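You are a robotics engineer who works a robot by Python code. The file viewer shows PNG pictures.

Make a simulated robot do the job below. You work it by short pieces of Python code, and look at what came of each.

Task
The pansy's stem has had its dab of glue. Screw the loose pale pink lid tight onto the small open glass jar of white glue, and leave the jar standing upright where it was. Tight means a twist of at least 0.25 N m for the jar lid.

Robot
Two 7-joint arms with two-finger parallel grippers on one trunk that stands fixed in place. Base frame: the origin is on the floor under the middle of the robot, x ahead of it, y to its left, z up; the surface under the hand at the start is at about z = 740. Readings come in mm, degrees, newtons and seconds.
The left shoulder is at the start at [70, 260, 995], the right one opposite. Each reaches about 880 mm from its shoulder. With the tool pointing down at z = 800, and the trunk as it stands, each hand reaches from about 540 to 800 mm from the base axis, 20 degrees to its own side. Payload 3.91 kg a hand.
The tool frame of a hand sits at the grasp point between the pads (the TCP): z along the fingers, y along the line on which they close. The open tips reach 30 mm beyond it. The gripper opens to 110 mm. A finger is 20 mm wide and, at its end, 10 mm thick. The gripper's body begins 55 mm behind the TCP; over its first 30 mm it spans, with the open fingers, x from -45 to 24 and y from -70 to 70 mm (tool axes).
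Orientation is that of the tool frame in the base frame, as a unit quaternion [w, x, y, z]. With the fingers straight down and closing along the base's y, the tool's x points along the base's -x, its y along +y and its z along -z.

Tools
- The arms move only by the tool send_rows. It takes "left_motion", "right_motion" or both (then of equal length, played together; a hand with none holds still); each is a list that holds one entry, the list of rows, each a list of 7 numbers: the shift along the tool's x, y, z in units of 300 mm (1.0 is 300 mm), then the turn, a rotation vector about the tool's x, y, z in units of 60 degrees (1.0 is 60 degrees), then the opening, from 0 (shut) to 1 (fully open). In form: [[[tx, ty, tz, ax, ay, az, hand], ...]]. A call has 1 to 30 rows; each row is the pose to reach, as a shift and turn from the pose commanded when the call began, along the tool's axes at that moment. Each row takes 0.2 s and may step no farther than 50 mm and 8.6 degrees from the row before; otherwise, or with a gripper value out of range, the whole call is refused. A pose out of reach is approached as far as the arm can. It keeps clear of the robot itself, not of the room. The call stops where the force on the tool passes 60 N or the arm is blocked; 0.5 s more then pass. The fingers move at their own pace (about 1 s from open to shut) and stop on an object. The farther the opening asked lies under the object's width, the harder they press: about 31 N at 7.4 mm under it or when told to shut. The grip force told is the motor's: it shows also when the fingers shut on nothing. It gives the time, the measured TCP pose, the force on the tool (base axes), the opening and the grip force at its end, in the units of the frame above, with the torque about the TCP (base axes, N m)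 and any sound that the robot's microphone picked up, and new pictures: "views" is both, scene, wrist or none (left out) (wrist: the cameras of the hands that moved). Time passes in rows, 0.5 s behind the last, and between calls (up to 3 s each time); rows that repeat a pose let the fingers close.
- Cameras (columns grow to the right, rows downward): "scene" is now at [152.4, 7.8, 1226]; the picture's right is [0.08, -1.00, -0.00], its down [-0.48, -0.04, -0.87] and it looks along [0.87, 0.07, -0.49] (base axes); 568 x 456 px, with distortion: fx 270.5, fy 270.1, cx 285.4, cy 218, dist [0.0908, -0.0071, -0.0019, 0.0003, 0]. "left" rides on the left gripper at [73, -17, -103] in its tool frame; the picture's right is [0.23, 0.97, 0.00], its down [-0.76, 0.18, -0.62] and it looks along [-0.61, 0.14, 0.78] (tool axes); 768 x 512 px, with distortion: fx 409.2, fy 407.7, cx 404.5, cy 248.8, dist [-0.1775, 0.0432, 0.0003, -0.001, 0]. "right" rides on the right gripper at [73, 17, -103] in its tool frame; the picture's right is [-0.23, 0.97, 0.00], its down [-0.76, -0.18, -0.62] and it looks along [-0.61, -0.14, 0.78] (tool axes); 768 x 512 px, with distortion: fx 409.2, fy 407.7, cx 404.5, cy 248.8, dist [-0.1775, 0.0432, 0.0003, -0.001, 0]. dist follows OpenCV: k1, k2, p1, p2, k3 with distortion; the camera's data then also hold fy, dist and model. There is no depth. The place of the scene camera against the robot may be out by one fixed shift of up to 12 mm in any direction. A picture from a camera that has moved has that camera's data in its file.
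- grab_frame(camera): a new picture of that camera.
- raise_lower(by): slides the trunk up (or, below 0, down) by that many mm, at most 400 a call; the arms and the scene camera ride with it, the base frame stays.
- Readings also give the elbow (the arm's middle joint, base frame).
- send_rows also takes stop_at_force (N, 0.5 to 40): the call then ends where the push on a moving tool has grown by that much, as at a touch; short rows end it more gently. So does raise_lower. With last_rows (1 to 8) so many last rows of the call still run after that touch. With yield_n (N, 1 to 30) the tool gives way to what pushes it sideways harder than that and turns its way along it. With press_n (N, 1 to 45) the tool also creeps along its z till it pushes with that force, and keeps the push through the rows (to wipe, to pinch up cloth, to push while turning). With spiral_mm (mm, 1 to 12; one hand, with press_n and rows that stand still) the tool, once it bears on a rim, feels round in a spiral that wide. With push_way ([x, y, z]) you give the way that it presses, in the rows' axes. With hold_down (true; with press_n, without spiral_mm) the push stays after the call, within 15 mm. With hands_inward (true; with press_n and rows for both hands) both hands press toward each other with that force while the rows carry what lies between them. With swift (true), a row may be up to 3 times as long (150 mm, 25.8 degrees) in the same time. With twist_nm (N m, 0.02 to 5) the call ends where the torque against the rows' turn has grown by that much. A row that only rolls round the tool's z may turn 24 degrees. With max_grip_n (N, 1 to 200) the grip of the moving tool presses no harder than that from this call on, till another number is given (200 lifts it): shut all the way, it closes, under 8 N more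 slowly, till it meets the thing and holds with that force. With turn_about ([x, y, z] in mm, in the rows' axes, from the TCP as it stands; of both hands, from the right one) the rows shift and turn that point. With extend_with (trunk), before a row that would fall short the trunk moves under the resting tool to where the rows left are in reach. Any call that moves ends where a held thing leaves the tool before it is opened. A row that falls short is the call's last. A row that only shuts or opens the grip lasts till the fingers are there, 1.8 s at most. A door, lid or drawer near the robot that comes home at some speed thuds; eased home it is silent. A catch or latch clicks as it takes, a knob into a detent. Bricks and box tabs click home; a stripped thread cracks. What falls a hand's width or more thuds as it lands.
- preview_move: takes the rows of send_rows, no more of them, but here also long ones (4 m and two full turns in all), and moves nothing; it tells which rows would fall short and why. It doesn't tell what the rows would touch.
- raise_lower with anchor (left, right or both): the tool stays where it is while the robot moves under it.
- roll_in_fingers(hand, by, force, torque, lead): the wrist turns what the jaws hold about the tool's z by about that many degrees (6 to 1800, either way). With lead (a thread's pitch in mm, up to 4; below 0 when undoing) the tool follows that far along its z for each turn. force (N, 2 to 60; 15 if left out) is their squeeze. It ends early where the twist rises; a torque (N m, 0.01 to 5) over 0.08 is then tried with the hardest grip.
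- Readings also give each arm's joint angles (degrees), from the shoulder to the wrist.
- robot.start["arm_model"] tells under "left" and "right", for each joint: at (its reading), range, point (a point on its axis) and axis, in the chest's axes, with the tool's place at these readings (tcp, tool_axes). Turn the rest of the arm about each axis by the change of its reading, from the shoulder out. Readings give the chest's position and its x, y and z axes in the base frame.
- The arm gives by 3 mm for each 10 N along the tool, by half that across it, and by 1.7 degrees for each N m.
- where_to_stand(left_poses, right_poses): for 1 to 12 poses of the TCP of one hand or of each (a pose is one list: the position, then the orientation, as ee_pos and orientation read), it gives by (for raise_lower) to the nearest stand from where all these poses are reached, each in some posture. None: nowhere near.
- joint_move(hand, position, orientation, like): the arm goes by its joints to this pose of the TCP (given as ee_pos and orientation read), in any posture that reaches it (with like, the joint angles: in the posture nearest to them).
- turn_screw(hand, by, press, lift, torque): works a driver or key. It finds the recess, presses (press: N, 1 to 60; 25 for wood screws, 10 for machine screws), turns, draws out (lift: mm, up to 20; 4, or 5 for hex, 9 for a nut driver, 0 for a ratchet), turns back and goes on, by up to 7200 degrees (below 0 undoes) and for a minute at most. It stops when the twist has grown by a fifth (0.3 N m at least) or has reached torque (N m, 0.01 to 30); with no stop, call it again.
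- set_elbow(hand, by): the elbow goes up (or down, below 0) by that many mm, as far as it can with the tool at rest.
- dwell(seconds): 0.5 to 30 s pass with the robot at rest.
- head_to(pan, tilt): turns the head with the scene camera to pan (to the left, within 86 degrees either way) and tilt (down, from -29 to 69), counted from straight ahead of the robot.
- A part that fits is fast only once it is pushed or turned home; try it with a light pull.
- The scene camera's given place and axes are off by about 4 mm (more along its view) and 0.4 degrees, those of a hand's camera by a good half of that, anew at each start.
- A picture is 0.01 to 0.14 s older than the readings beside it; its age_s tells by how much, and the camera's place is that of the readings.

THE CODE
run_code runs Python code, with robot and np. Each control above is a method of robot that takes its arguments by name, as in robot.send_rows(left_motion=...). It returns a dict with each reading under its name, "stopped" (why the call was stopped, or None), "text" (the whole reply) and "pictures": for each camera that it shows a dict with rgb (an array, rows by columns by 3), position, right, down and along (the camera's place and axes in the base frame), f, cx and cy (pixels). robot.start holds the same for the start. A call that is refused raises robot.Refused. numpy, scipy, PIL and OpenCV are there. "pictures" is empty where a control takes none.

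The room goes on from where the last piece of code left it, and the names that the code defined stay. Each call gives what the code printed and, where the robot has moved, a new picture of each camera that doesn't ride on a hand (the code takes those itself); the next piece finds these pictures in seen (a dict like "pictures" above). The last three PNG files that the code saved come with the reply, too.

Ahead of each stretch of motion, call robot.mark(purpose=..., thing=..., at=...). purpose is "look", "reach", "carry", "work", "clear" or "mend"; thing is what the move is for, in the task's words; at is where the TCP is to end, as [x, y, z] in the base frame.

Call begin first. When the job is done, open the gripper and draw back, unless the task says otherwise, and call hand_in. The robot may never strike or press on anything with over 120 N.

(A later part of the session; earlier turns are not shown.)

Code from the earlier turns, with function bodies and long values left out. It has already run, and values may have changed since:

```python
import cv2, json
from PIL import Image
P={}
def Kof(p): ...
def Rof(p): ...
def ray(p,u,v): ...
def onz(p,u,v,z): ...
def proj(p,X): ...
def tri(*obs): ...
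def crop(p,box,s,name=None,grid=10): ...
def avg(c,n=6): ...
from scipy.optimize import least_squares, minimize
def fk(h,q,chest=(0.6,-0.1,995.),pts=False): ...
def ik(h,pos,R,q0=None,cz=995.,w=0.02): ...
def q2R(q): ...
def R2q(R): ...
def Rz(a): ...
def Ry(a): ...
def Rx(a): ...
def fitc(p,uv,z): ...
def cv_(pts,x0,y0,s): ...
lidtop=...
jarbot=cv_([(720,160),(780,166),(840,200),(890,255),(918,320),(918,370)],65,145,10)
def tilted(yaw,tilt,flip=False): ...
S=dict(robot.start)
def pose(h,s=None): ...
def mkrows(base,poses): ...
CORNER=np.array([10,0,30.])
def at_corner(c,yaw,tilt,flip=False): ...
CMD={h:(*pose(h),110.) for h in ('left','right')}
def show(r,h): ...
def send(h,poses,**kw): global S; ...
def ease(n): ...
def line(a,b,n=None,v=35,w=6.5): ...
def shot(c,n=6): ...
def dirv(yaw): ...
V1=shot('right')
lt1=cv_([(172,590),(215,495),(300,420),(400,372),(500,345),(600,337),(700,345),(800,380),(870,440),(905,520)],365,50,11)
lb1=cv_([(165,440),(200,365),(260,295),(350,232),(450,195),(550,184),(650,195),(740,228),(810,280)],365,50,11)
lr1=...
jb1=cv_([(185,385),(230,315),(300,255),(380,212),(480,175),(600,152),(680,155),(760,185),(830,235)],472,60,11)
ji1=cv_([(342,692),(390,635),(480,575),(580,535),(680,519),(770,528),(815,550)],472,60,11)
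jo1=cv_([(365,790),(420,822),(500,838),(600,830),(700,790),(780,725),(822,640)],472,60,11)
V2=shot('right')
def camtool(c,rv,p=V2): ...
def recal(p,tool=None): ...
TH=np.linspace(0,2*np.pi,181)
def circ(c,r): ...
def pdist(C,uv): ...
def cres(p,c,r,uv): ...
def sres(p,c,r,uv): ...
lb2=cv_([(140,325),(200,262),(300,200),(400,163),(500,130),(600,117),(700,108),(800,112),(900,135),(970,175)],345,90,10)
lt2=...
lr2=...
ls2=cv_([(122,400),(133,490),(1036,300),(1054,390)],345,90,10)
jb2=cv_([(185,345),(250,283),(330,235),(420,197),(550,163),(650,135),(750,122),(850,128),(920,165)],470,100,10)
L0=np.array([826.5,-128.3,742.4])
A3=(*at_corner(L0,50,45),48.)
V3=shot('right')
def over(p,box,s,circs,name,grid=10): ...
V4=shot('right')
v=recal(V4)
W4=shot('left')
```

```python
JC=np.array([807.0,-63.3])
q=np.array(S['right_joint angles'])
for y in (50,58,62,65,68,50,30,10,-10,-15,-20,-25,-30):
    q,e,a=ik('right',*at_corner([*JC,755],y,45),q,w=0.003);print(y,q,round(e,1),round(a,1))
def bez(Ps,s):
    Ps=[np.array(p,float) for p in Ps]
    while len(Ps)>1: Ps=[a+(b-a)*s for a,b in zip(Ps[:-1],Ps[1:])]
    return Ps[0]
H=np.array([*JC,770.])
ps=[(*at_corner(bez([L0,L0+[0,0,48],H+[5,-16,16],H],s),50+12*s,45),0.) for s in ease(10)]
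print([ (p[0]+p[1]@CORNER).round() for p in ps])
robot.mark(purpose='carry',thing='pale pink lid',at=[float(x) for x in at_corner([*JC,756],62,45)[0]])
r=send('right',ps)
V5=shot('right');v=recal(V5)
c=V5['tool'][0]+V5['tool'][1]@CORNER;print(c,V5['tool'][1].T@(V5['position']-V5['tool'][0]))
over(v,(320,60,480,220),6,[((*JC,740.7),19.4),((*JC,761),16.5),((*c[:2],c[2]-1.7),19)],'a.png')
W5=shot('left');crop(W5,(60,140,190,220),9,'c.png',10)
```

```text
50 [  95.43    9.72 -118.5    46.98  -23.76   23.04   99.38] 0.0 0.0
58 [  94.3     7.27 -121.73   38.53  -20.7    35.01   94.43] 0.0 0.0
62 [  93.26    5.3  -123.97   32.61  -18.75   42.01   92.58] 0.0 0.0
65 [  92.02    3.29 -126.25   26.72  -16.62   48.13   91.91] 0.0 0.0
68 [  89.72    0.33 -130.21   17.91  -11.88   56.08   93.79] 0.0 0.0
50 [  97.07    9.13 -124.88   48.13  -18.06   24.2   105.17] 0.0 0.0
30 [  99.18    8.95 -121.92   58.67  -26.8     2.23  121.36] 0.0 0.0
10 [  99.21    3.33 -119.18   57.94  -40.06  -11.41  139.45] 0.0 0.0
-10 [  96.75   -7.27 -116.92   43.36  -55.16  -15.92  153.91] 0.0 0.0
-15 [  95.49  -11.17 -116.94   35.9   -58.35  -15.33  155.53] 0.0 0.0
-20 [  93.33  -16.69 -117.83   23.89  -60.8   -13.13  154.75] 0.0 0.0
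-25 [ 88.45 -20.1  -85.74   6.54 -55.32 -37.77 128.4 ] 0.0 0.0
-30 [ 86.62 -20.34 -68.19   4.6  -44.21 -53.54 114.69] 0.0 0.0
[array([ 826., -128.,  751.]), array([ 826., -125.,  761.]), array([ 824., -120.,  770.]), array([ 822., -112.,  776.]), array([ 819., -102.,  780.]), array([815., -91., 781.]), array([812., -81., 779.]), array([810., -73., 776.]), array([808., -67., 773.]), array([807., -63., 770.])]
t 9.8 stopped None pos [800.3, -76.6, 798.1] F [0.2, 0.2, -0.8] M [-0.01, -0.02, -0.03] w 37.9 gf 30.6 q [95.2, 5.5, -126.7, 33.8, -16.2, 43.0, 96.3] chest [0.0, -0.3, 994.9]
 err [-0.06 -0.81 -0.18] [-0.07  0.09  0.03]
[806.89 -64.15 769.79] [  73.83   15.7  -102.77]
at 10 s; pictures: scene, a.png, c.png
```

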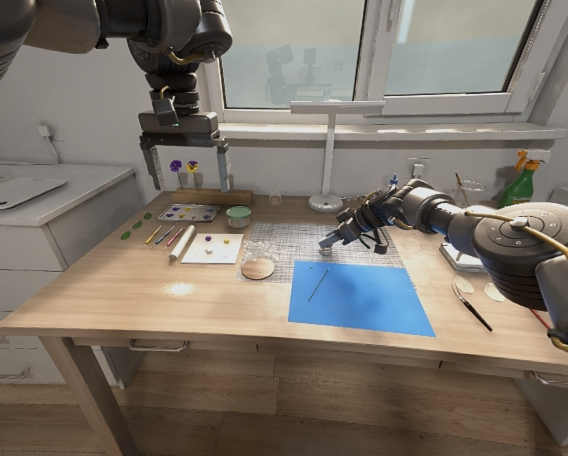

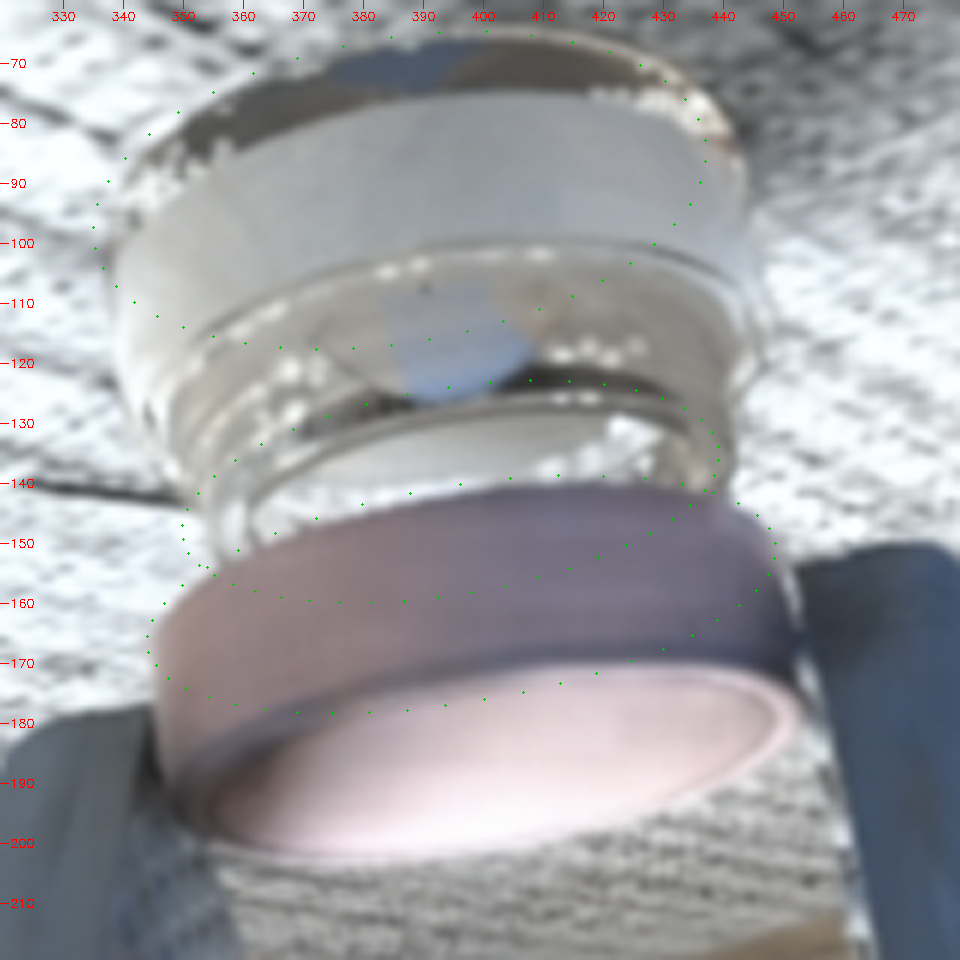

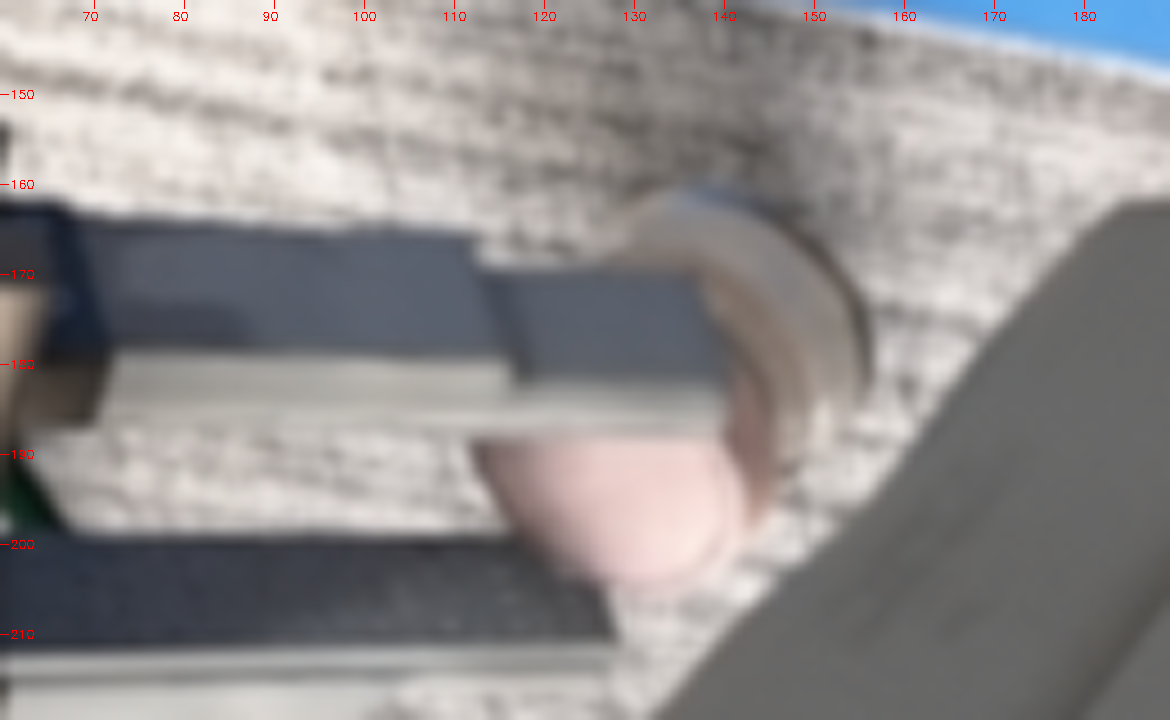

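```python
v=recal(V5)
jb5=cv_([(135,165),(190,118),(270,75),(370,48),(480,32),(560,33),(640,58),(700,95)],320,60,6)
js5=cv_([(110,260),(117,330),(752,200),(771,300)],320,60,6)
jn5=cv_([(198,520),(737,440)],320,60,6)
ji5=cv_([(247,520),(280,478),(360,437),(460,414),(560,405),(650,415),(695,445)],320,60,6)
lb5=cv_([(175,600),(250,550),(350,516),(450,495),(550,484),(650,487),(730,507)],320,60,6)
ls5=cv_([(153,660),(160,740),(786,590),(794,650)],320,60,6)
lt5=cv_([(270,762),(350,720),(450,690),(550,670),(650,660),(730,666),(785,688)],320,60,6)
def f(a):
    jx,jy,z0,jh,ji,jn,jr,lx,ly,lz=a
    return np.r_[cres(v,(jx,jy,z0),jr-.3,jb5),sres(v,(jx,jy,z0),jr,js5),sres(v,(jx,jy,z0),jn,jn5),cres(v,(jx,jy,z0+jh),ji,ji5),cres(v,(lx,ly,lz),19,lb5),sres(v,(lx,ly,lz),19,ls5),cres(v,(lx,ly,lz+10.1),19.15,lt5),(jr-19.4)/.2,(z0-740.7)/.5]
s=least_squares(f,[807,-63,740.7,20.3,14,16.5,19.4,807,-64,768]);print(s.x,np.std(s.fun))
d=s.x[:2]-s.x[7:9];print('jar-lid fwd,lat',d@dirv(62)[:2],d@dirv(152)[:2])
lt=cv_([(472,447),(490,500),(530,548),(600,588),(660,597),(715,575),(745,520),(735,460)],60,140,9)
jb=cv_([(690,185),(740,188),(800,222),(845,270),(872,330),(872,380)],60,140,9)
def fz(p,uv,z,r): 
    s=least_squares(lambda a:cres(p,(*a,z),r,uv),[807,-63]);return s.x
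a=fz(W5,lt,778.2,19.1);b=fz(W5,jb,740.7,19.3);print(a,b,(b-a)@dirv(62)[:2],(b-a)@dirv(152)[:2])
print(fz(P['left'],lidtop,750.8,19.1),fz(P['left'],jarbot,740.7,19.3))
over(W5,(100,150,170,215),14,[((*a,778.2),19.1),((*a,768.1),19),((*b,740.7),19.3),((*b,761),16.5)],'a.png')
over(P['left'],(100,150,170,215),14,[((*b,740.7),19.3),((*b,761),16.5),((*b,761),14)],'b.png')
```

```text
[805.72 -62.95 741.12  20.54  14.05  16.5   19.67 805.9  -65.31 769.4 ] 0.882459489693587
jar-lid fwd,lat 1.9975498393818019 1.2689431855759783
[807.35 -63.06] [805.93 -64.24] -1.7166760771850924 0.6962022353262767
[ 824.89 -127.46] [806.29 -64.29]
at 10 s; pictures: a.png, b.png
```

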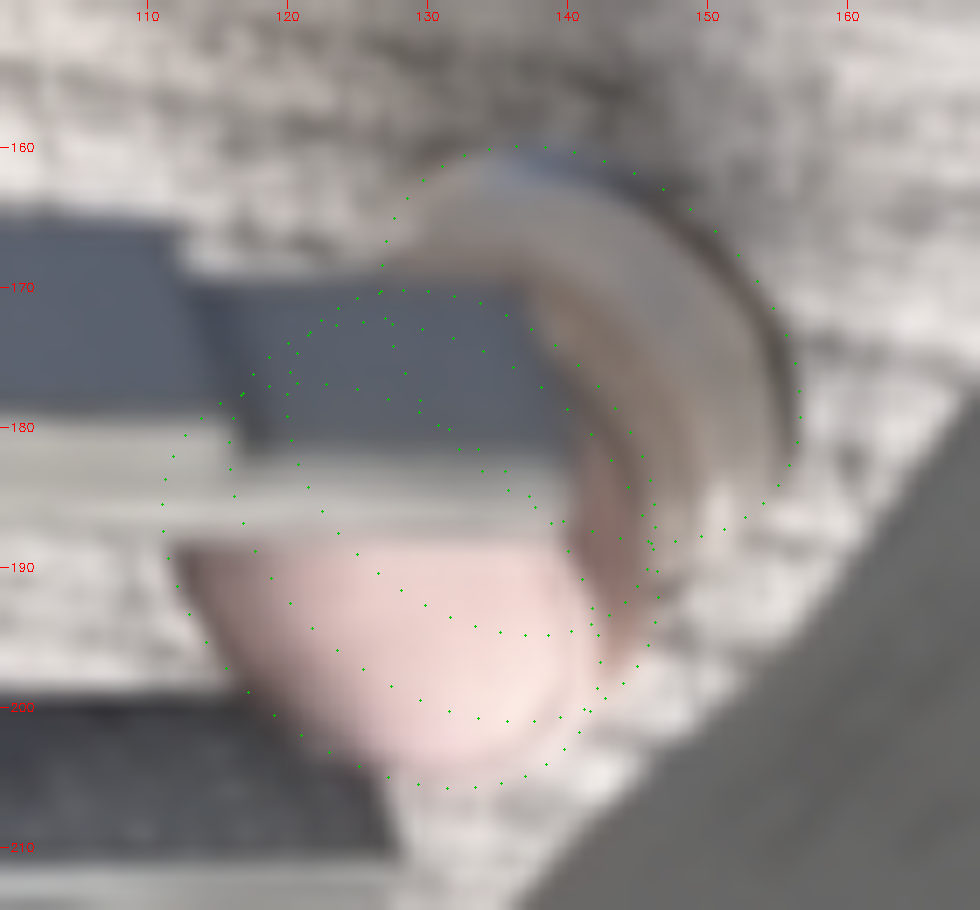

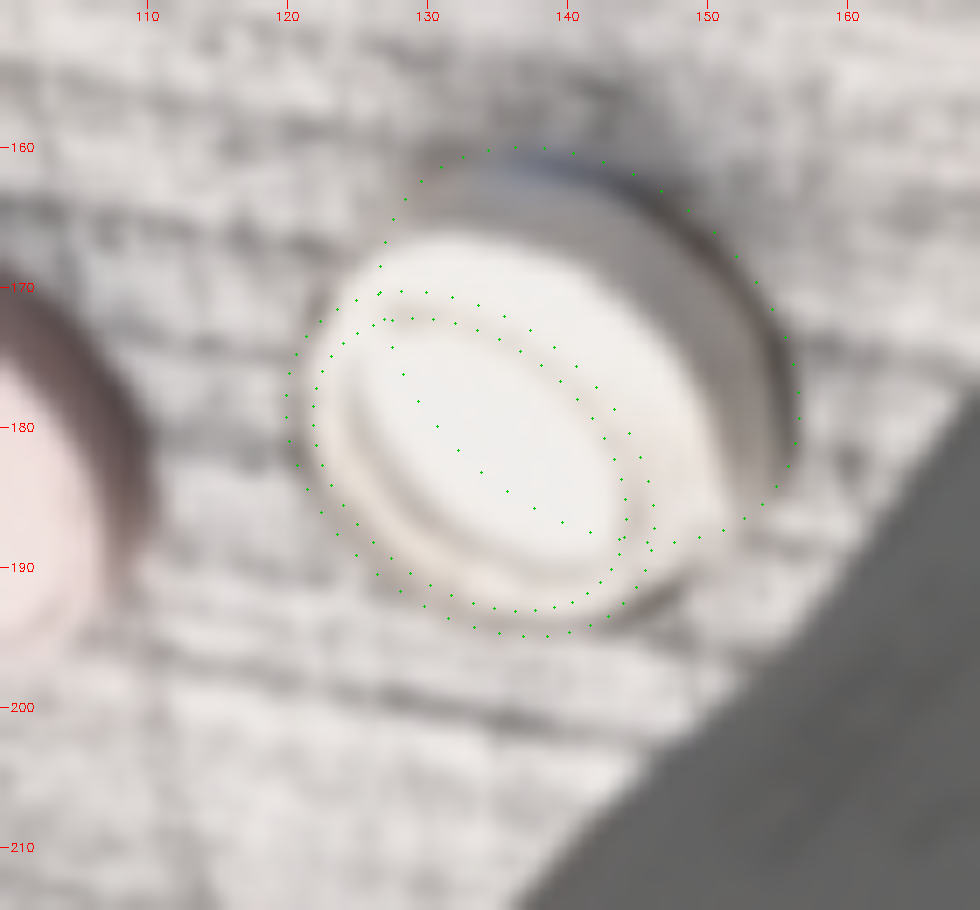

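```python
W5=shot('left',16)
def pink(p):
    a=p['rgb'].astype(float);k=(a[...,0]-a[...,1])-(a[...,1]-a[...,2])*0.8
    k=k/(a.mean(2)+20)*2500
    q=dict(p);q['rgb']=np.repeat(np.clip(k+40,0,255).astype(np.uint8)[...,None],3,2);return q
over(pink(W5),(100,165,160,215),16,[((*a,778.2),19.1),((*a,768.1),19)],'a.png')
a0=fz(P['left'],lidtop,750.8,19.1)
over(pink(P['left']),(65,155,125,205),16,[((*a0,750.8),19.1),((*a0,740.7),19)],'b.png')
over(W5,(100,150,170,215),14,[((*b,744),19.6),((*b,751),19.6),((*b,753),16.5)],'c.png')
```

```text
at 10 s; pictures: a.png, b.png, c.png
```

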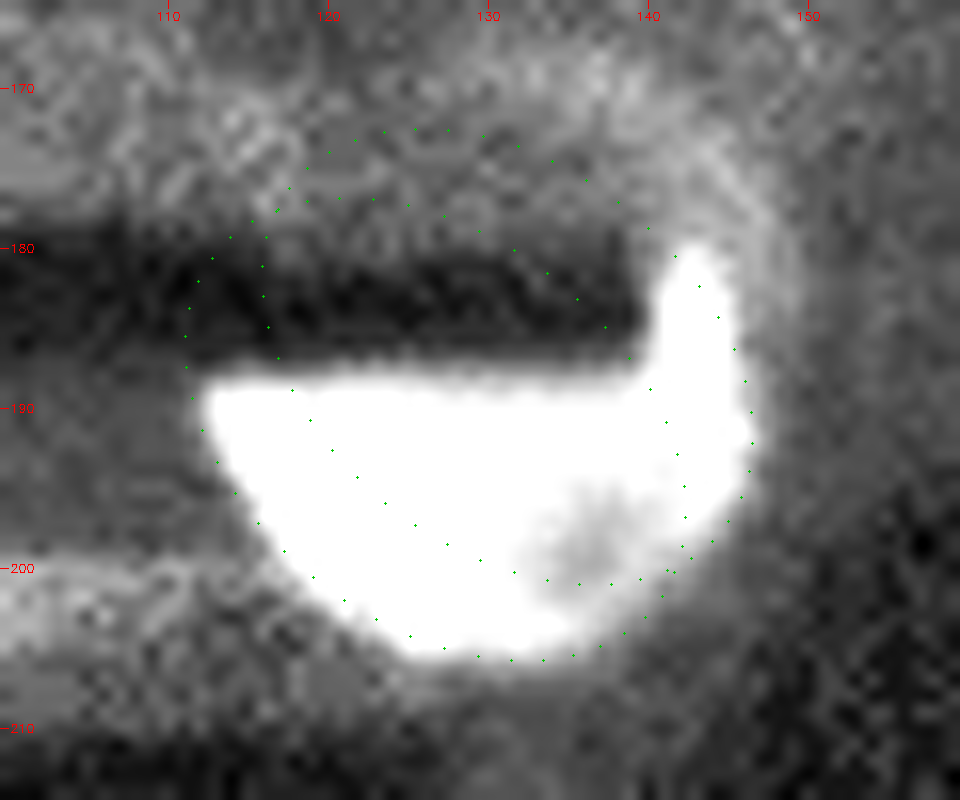

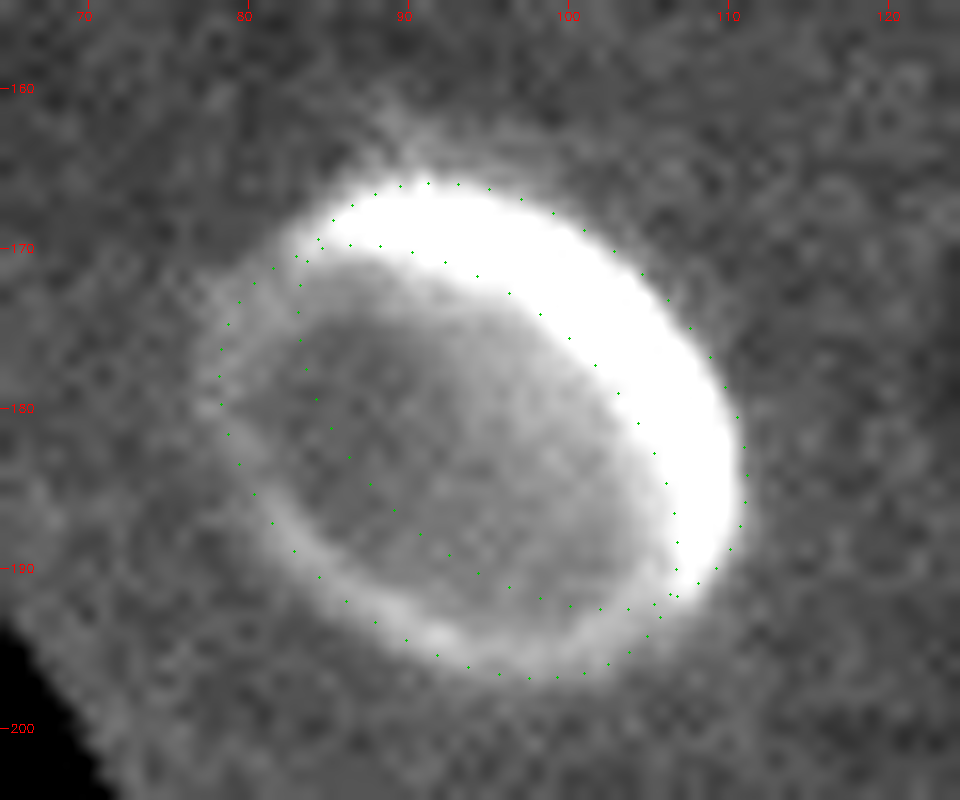

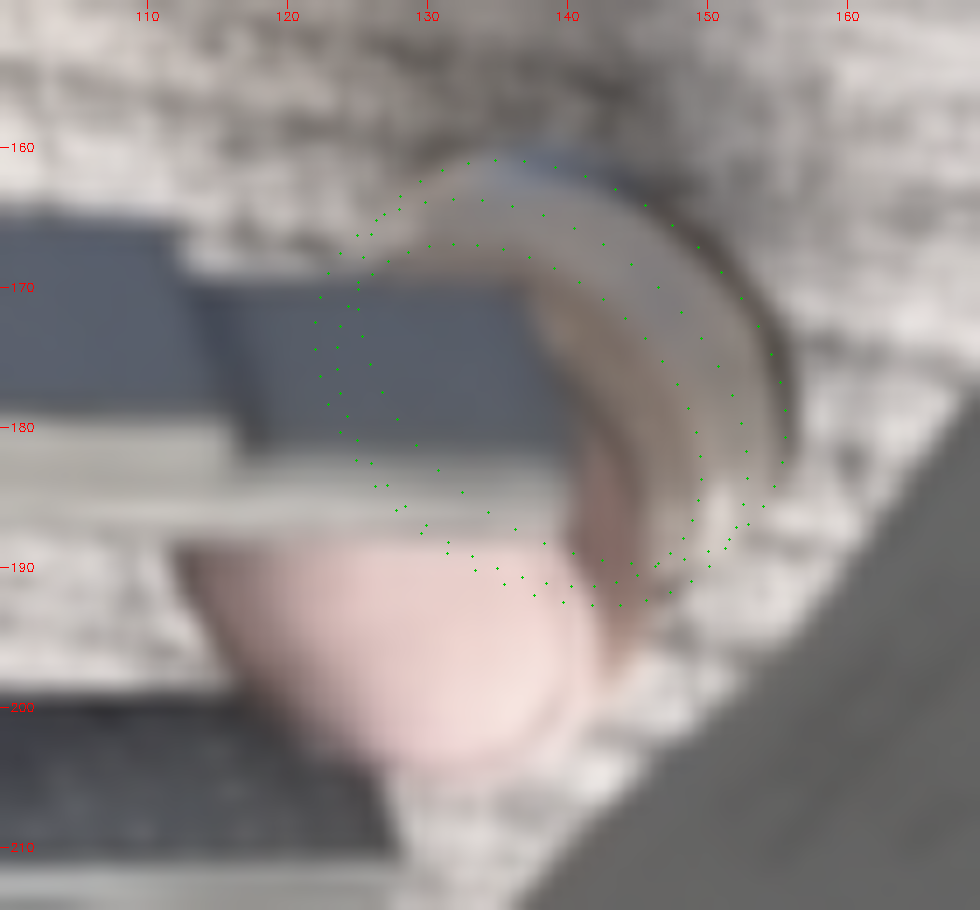

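```python
JC=np.array([805.6,-63.5])
zs=[768,766,764.5,763.2,762,761,760,759,758,757,756,755,754,753]
ps=[(*at_corner([*(JC if i else (JC+H[:2])/2),z],62,45),0.) for i,z in enumerate(zs)]
r=send('right',ps,stop_at_force=4)
print(r['text'])
def look(name='a.png',box=(320,90,480,220),s=7):
    V=shot('right');c=V['tool'][0]+V['tool'][1]@CORNER;print('corner',c)
    im=crop(V,box,s,None,10);Image.fromarray(im).save(name);return V
V6=look()
W6=shot('left');crop(W6,(60,140,190,220),9,'c.png',10)
```

```text
t 11.6 stopped stopped in row 7 (right hand): the force on the tool changed by as much as was asked; the commanded pose now lies on the row's line, as far along as the tool got pos [799.5, -76.1, 792.0] F [-0.6, -0.2, 1.4] M [0.02, -0.02, 0.01] w 37.9 gf 30.5 q [94.9, 5.9, -126.3, 34.8, -16.3, 42.0, 95.8] chest [-0.1, -0.3, 994.9]
 err [ 0.54 -0.11 10.72] [-0.07  0.09  0.03]
t: 11.6
left_ee_pos: [601.9, 212.7, 1047.5]
left_orientation: [0.0, 0.0, 1.0, 0.001]
left_wrist_force: [-0.2, 0.0, 0.3]
left_moment: [0.0, 0.01, -0.01]
left_grip_width: 110.0
left_grip_force: 0.1
left_joint angles: [136.3, 0.6, -145.9, 54.6, -83.6, 66.7, 122.7]
left_elbow: [347.9, 246.0, 1251.3]
right_ee_pos: [799.5, -76.1, 792.0]
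right_orientation: [0.327, -0.476, 0.792, 0.197]
right_wrist_force: [-0.6, -0.2, 1.4]
right_moment: [0.02, -0.02, 0.01]
right_grip_width: 37.9
right_grip_force: 30.5
right_joint angles: [94.9, 5.9, -126.3, 34.8, -16.3, 42.0, 95.8]
right_elbow: [449.4, -273.6, 1009.0]
right joints allow a turn about the tool's z of: [100.0, -290.0]
trunk travel left (down, up): [-504.0, 436.0]
chest position: [-0.1, -0.3, 994.9]
chest axes: [[1.0, 0.0, 0.0], [0.0, 1.0, 0.0], [0.0, 0.0, 1.0]]
head pan, tilt: [4.4, 29.1]
stopped in row 7 (right hand): the force on the tool changed by as much as was asked; the commanded pose now lies on the row's line, as far along as the tool got
corner [806.09 -63.65 763.69]
at 12 s; pictures: scene, a.png, c.png
```

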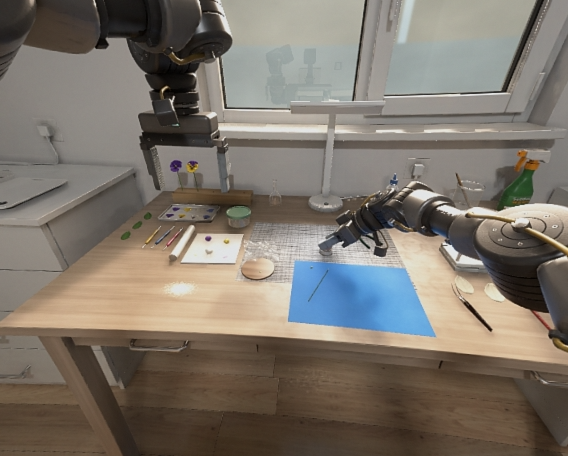

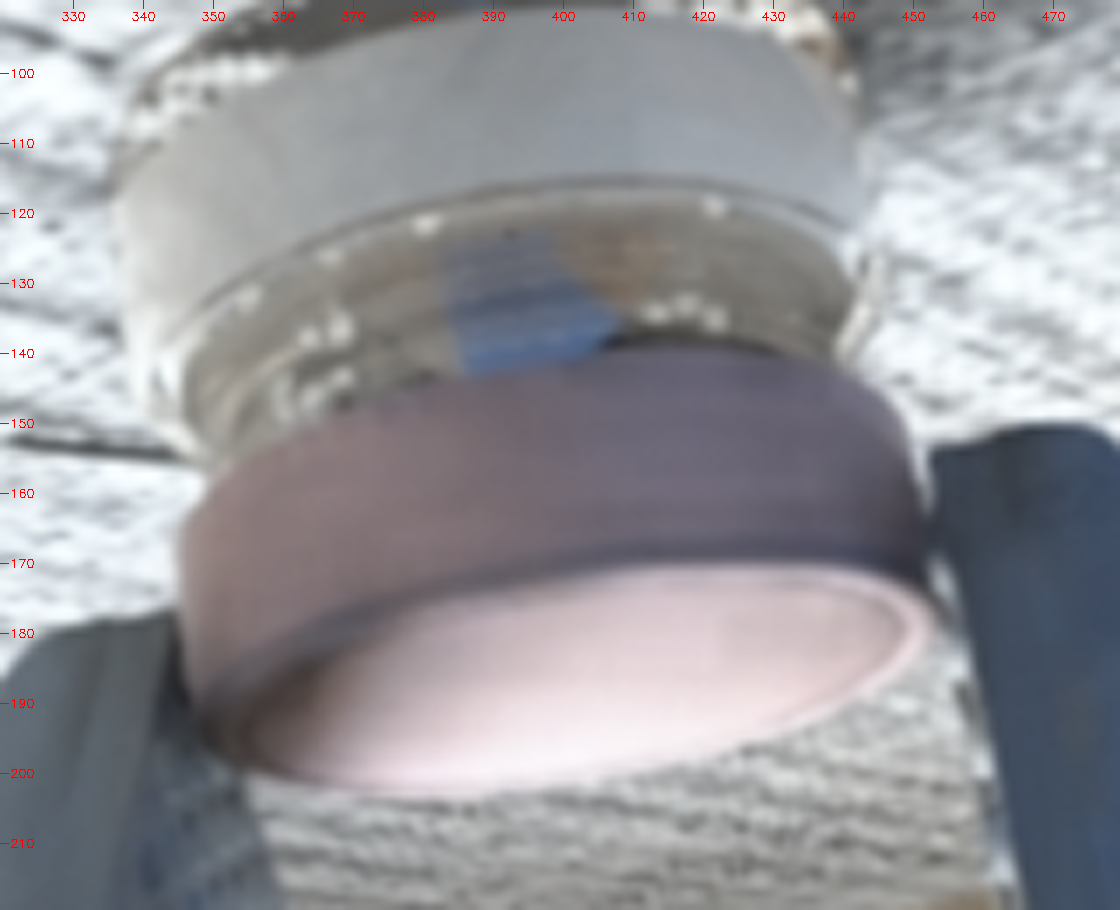

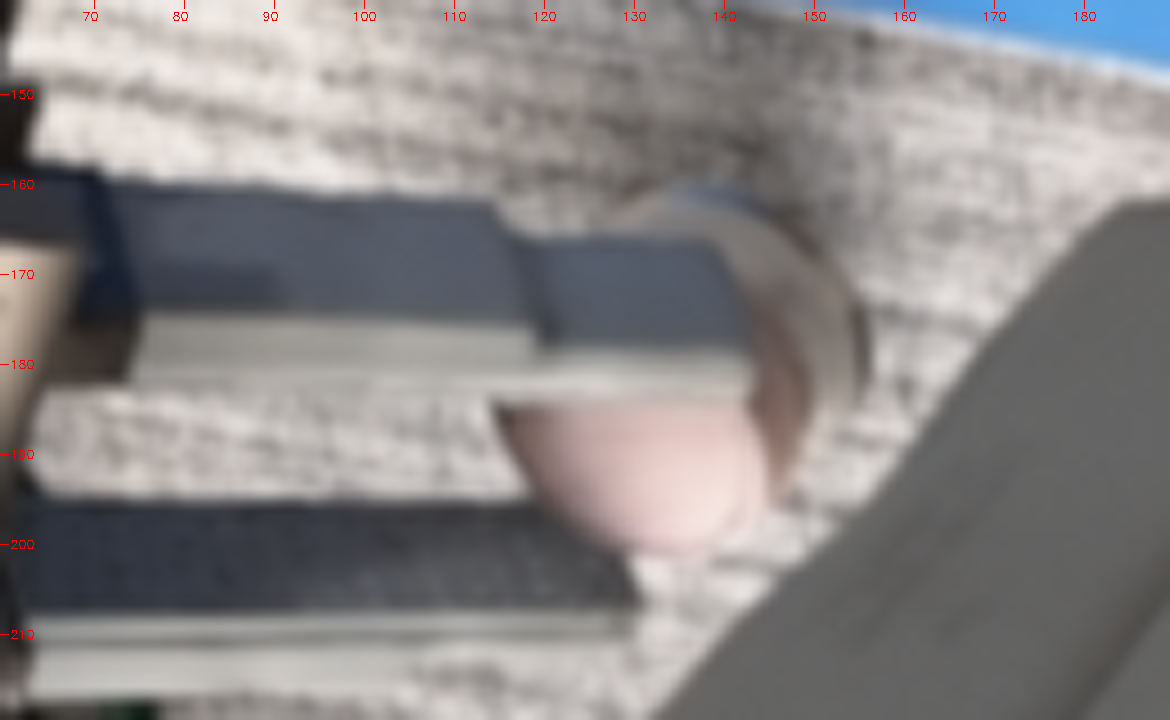

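```python
v=recal(V6)
crop(V6,(325,70,465,210),8,'a.png')
js6=cv_([(110,215),(122,330),(866,170),(885,280)],320,90,7)
jn6=cv_([(207,465),(838,340)],320,90,7)
jg6=cv_([(170,345),(250,275),(350,227),(450,198),(550,183),(650,181),(750,192),(830,222)],320,90,7)
ls6=cv_([(178,550),(190,660),(912,470),(925,560)],320,90,7)
lb6=cv_([(215,480),(300,428),(400,390),(500,367),(600,352),(700,347),(800,357),(860,380)],320,90,7)
lt6=cv_([(330,657),(420,620),(520,590),(620,570),(720,562),(820,564),(890,582)],320,90,7)
def f(a):
    jx,jy,zg,rg,jn,jr,lx,ly,lz=a
    return np.r_[sres(v,(jx,jy,750),jr,js6),sres(v,(jx,jy,760),jn,jn6),cres(v,(jx,jy,zg),rg,jg6),cres(v,(lx,ly,lz),19,lb6),sres(v,(lx,ly,lz),19,ls6),cres(v,(lx,ly,lz+10.1),19.15,lt6),(jr-19.5)/.05]
s=least_squares(f,[807,-63,752,18,16.5,19.4,807,-64,762]);print(s.x,np.std(s.fun))
d=s.x[:2]-s.x[6:8];print('jar-lid fwd,lat',d@dirv(62)[:2],d@dirv(152)[:2], 'perp to view',d@dirv(144)[:2])
W6=shot('left',16)
lt=cv_([(493,405),(515,460),(560,512),(620,547),(680,558),(735,538),(768,485),(755,420)],60,140,9)
a=fz(W6,lt,772.1,19.1);b=fz(W6,jb,740.7,19.3);print(a,b,(b-a)@dirv(47)[:2],(b-a)@dirv(137)[:2])
over(W6,(100,150,170,215),14,[((*a,772.1),19.1),((*a,762),19),((*b,740.7),19.3)],'c.png')
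```

```text
[805.12 -65.23 754.21  18.33  16.38  19.5  805.45 -64.41 762.87] 0.7123826781591035
jar-lid fwd,lat -0.8787485851400781 -0.09389942226953103 perp to view -0.21528376510501263
[804.87 -62.51] [805.71 -63.92] -0.46519966142858515 -1.574207184996227
at 12 s; pictures: a.png, c.png
```

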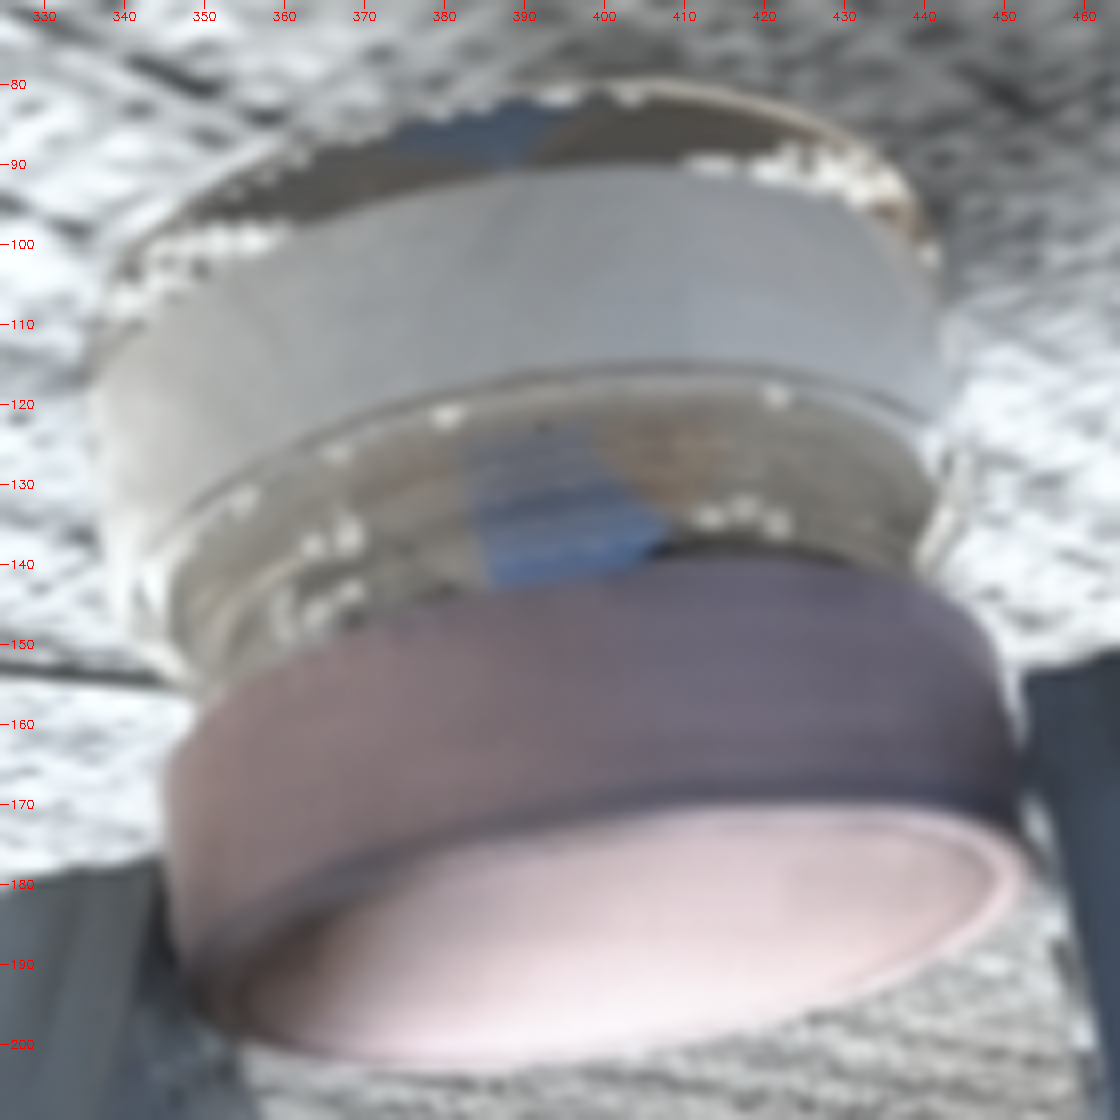

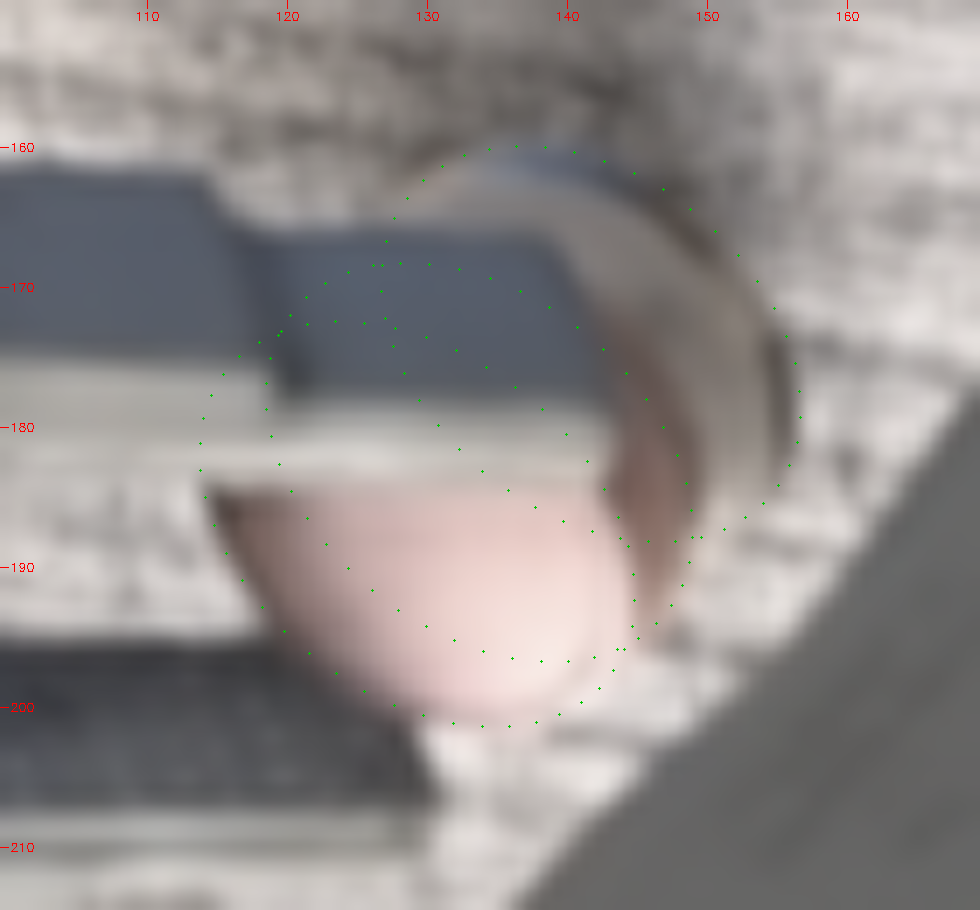

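```python
CMD['right']=(*at_corner([*JC,763.4],62,45),0.)
PW=[0.7071,0,0.7071]
def wrench(r):
    p,R=pose('right',r);c=p+R@CORNER;F=np.array(r['right_wrist_force']);M=np.array(r['right_moment'])-np.cross((c-p)/1000,F)
    z=R[:,2];yaw=np.degrees(np.arctan2(z[1],z[0]))
    print('corner',c,'yaw %.1f tilt %.1f roll %.1f'%(yaw,np.degrees(np.arccos(-z[2])),np.degrees(np.arcsin(R[2,1]))),'F fwd,lat,up',np.array([F@dirv(yaw),F@dirv(yaw+90),F[2]]),'M about lid axis fwd,lat,up',np.round([M@dirv(yaw),M@dirv(yaw+90),M[2]],3).tolist())
    print('  ',r['text'].split('head pan')[1].split('\n',1)[-1])
    return c,yaw
robot.mark(purpose='work',thing='pale pink lid',at=[float(x) for x in at_corner([*JC,757],62,45)[0]])
r=send('right',[CMD['right']]*4,press_n=6,push_way=PW)
wrench(r)
V7=look(box=(325,80,465,220),s=8)
```

```text
t 12.6 stopped None pos [799.6, -76.1, 791.0] F [-0.6, 0.2, 5.7] M [-0.03, 0.02, 0.0] w 37.9 gf 30.7 q [94.7, 5.8, -126.2, 34.5, -16.2, 42.0, 95.7] chest [-2.1, -0.7, 993.7]
 err [ 0.64 -0.11 -0.68] [-0.02 -0.    0.01]
corner [806.24 -63.62 762.71] yaw 62.0 tilt 45.0 roll -0.0 F fwd,lat,up [-0.11  0.62  5.7 ] M about lid axis fwd,lat,up [-0.014, 0.113, -0.009]
   , tilt: [4.4, 29.1]
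corner [806.24 -63.62 762.71]
at 13 s; pictures: scene, a.png
```

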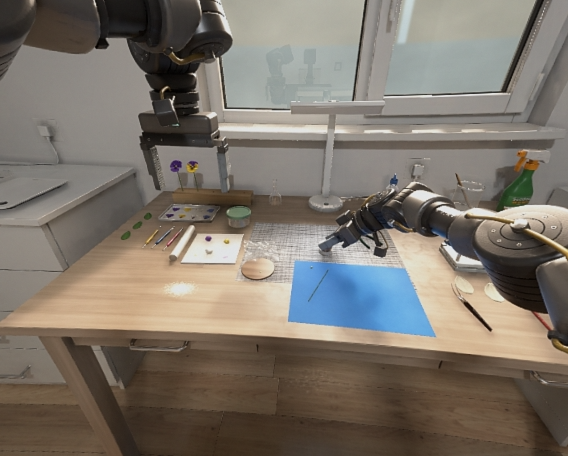

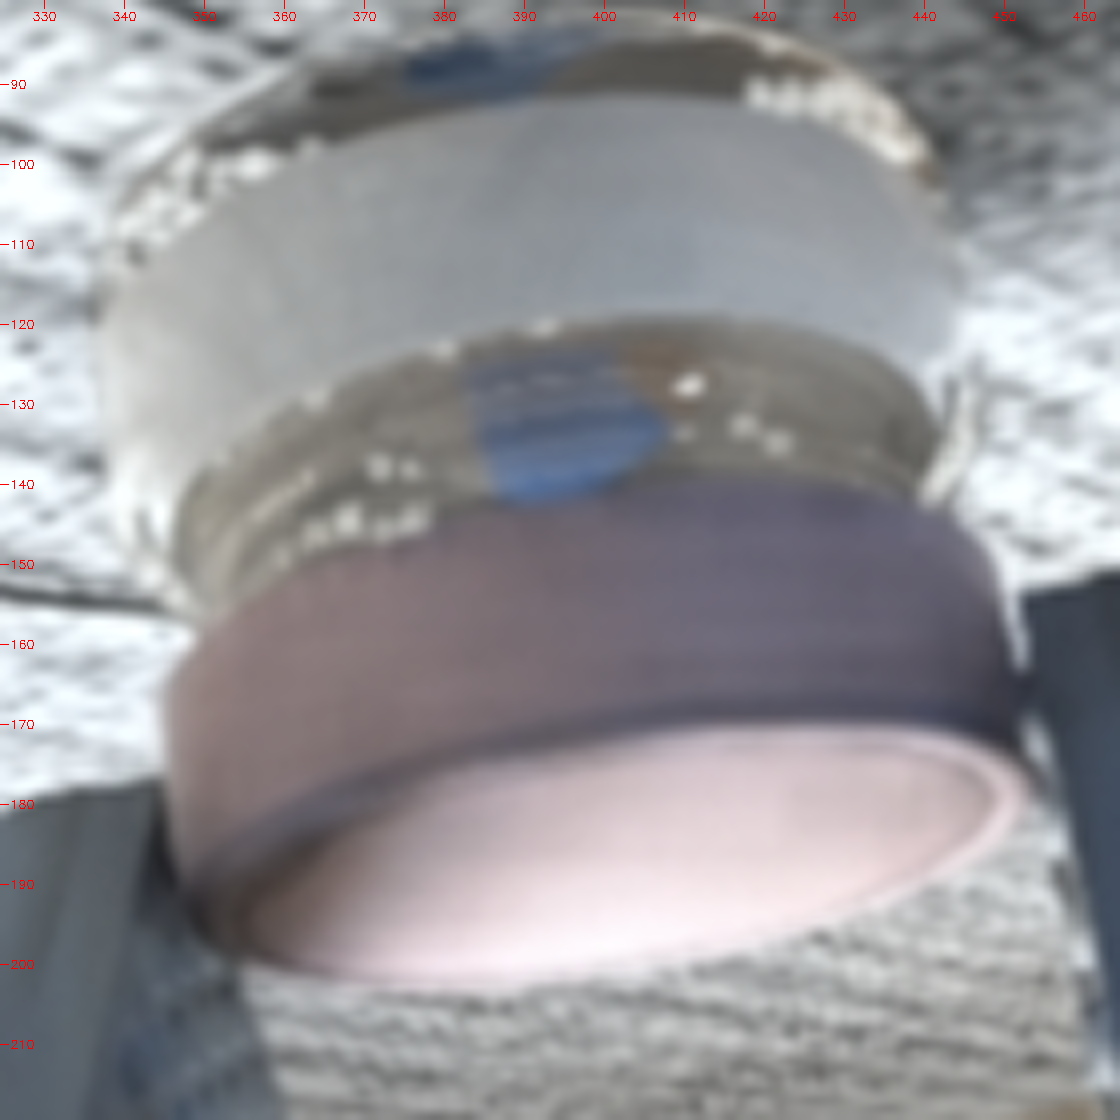

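```python
CMD['right']=(*at_corner([*JC,762.6],62,45),0.)
JC0=JC.copy();JC=JC0-1.4*dirv(64)[:2]
ps=[(*at_corner([*(.6*JC0+.4*JC),763.8],62,45),0.),(*at_corner([*JC,763.8],62,45),0.)]+[(*at_corner([*JC,z],62,45),0.) for z in np.arange(763,752.5,-1.)]
r=send('right',ps,stop_at_force=5)
wrench(r)
V8=look(box=(325,80,465,220),s=8)
```

```text
t 14.4 stopped stopped in row 7 (right hand): the force on the tool changed by as much as was asked; the commanded pose now lies on the row's line, as far along as the tool got pos [798.5, -76.4, 787.8] F [-1.0, -0.6, 1.8] M [-0.01, -0.02, 0.01] w 37.9 gf 30.9 q [94.6, 6.1, -126.0, 35.3, -16.4, 41.5, 95.5] chest [-1.6, -0.8, 993.7]
 err [0.15 0.85 6.52] [-0.07  0.09  0.03]
corner [805.09 -63.95 759.49] yaw 62.1 tilt 44.9 roll 0.0 F fwd,lat,up [-1.   0.6  1.8] M about lid axis fwd,lat,up [-0.039, -0.003, 0.001]
   stopped in row 7 (right hand): the force on the tool changed by as much as was asked; the commanded pose now lies on the row's line, as far along as the tool got
corner [805.09 -63.95 759.49]
at 15 s; pictures: scene, a.png
```

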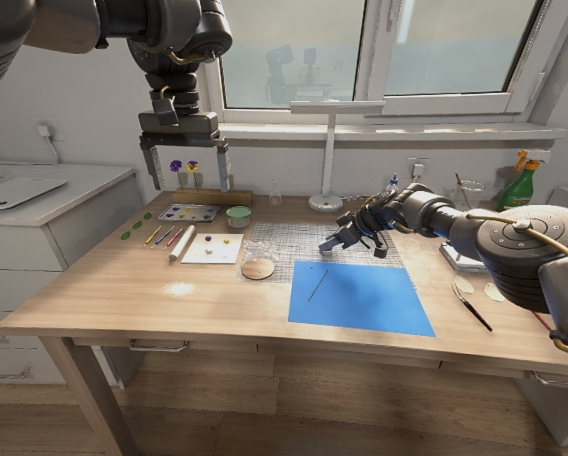

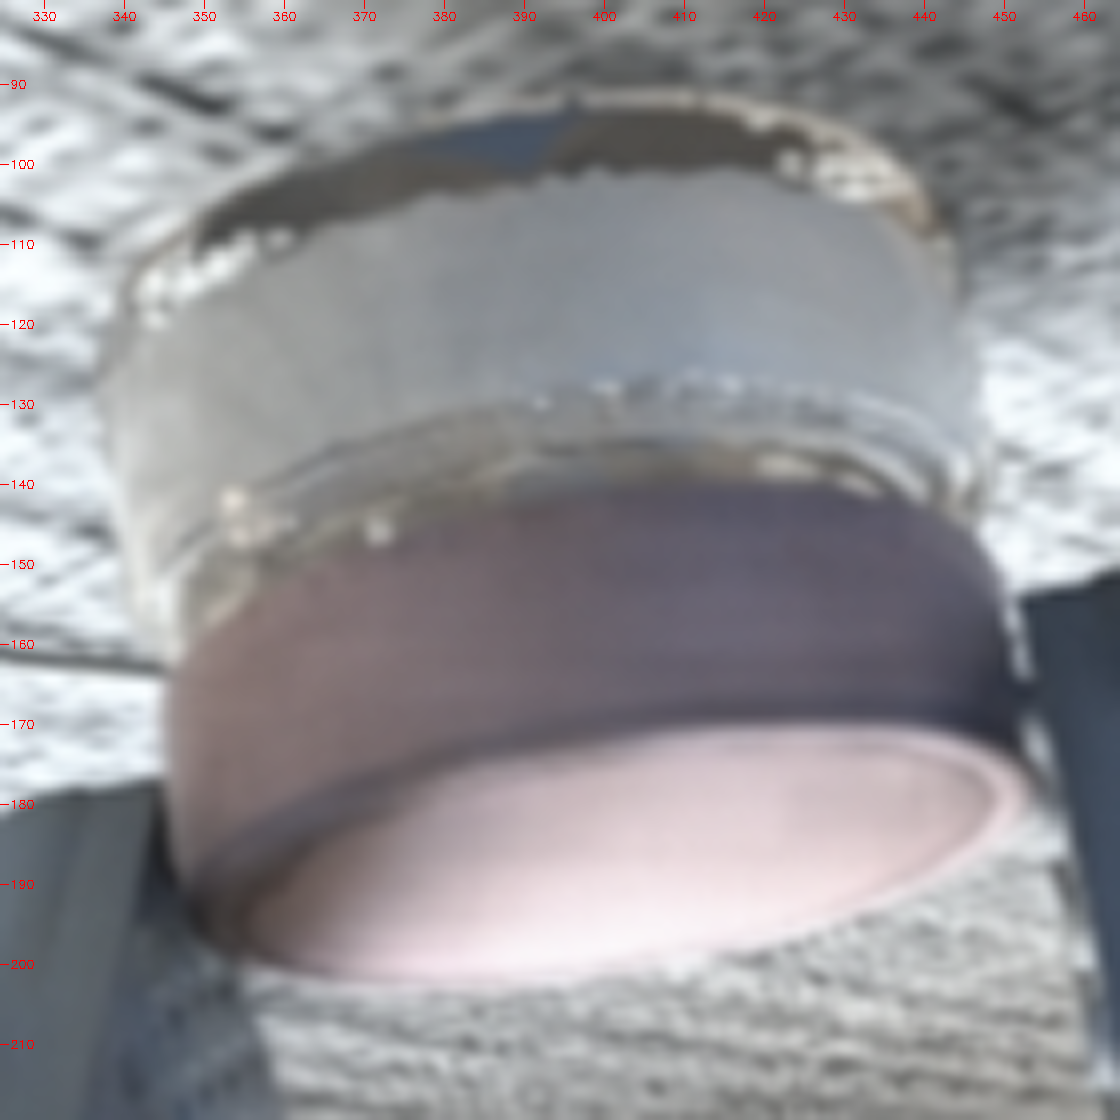

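```python
ZC=759.3
CMD['right']=(*at_corner([*JC,ZC],62,45),0.)
def arc(y0,y1,z0,z1,g,n): return [(*at_corner([*JC,z0+(z1-z0)*s],y0+(y1-y0)*s,45),g) for s in ease(n)]
ps=arc(62,-18,ZC,ZC-.6,0.,16)
print(robot.preview_move(right_motion=mkrows(CMD['right'][:2],ps))['text'])
robot.mark(purpose='work',thing='pale pink lid',at=[float(x) for x in ps[-1][0]])
r=send('right',ps,press_n=12,push_way=PW,twist_nm=0.45)
wrench(r)
V9=look(box=(325,80,465,220),s=8)
W9=shot('left');crop(W9,(80,130,210,220),9,'c.png',10)
```

```text
every row is in reach
t 18.4 stopped None pos [792.6, -59.6, 786.9] F [2.2, 0.7, 3.6] M [0.07, 0.2, -0.03] w 37.9 gf 30.5 q [93.0, -12.5, -107.4, 29.4, -61.4, -23.0, 149.6] chest [-0.9, 0.3, 992.9]
 err [ 1.06  0.79 -0.08] [-0.32 -0.6  -0.4 ]
corner [806.31 -64.22 758.78] yaw -18.5 tilt 45.7 roll -0.1 F fwd,lat,up [1.86 1.36 3.6 ] M about lid axis fwd,lat,up [-0.035, 0.316, -0.05]
   , tilt: [4.4, 29.1]
corner [806.31 -64.22 758.78]
at 24 s; pictures: scene, a.png, c.png
```

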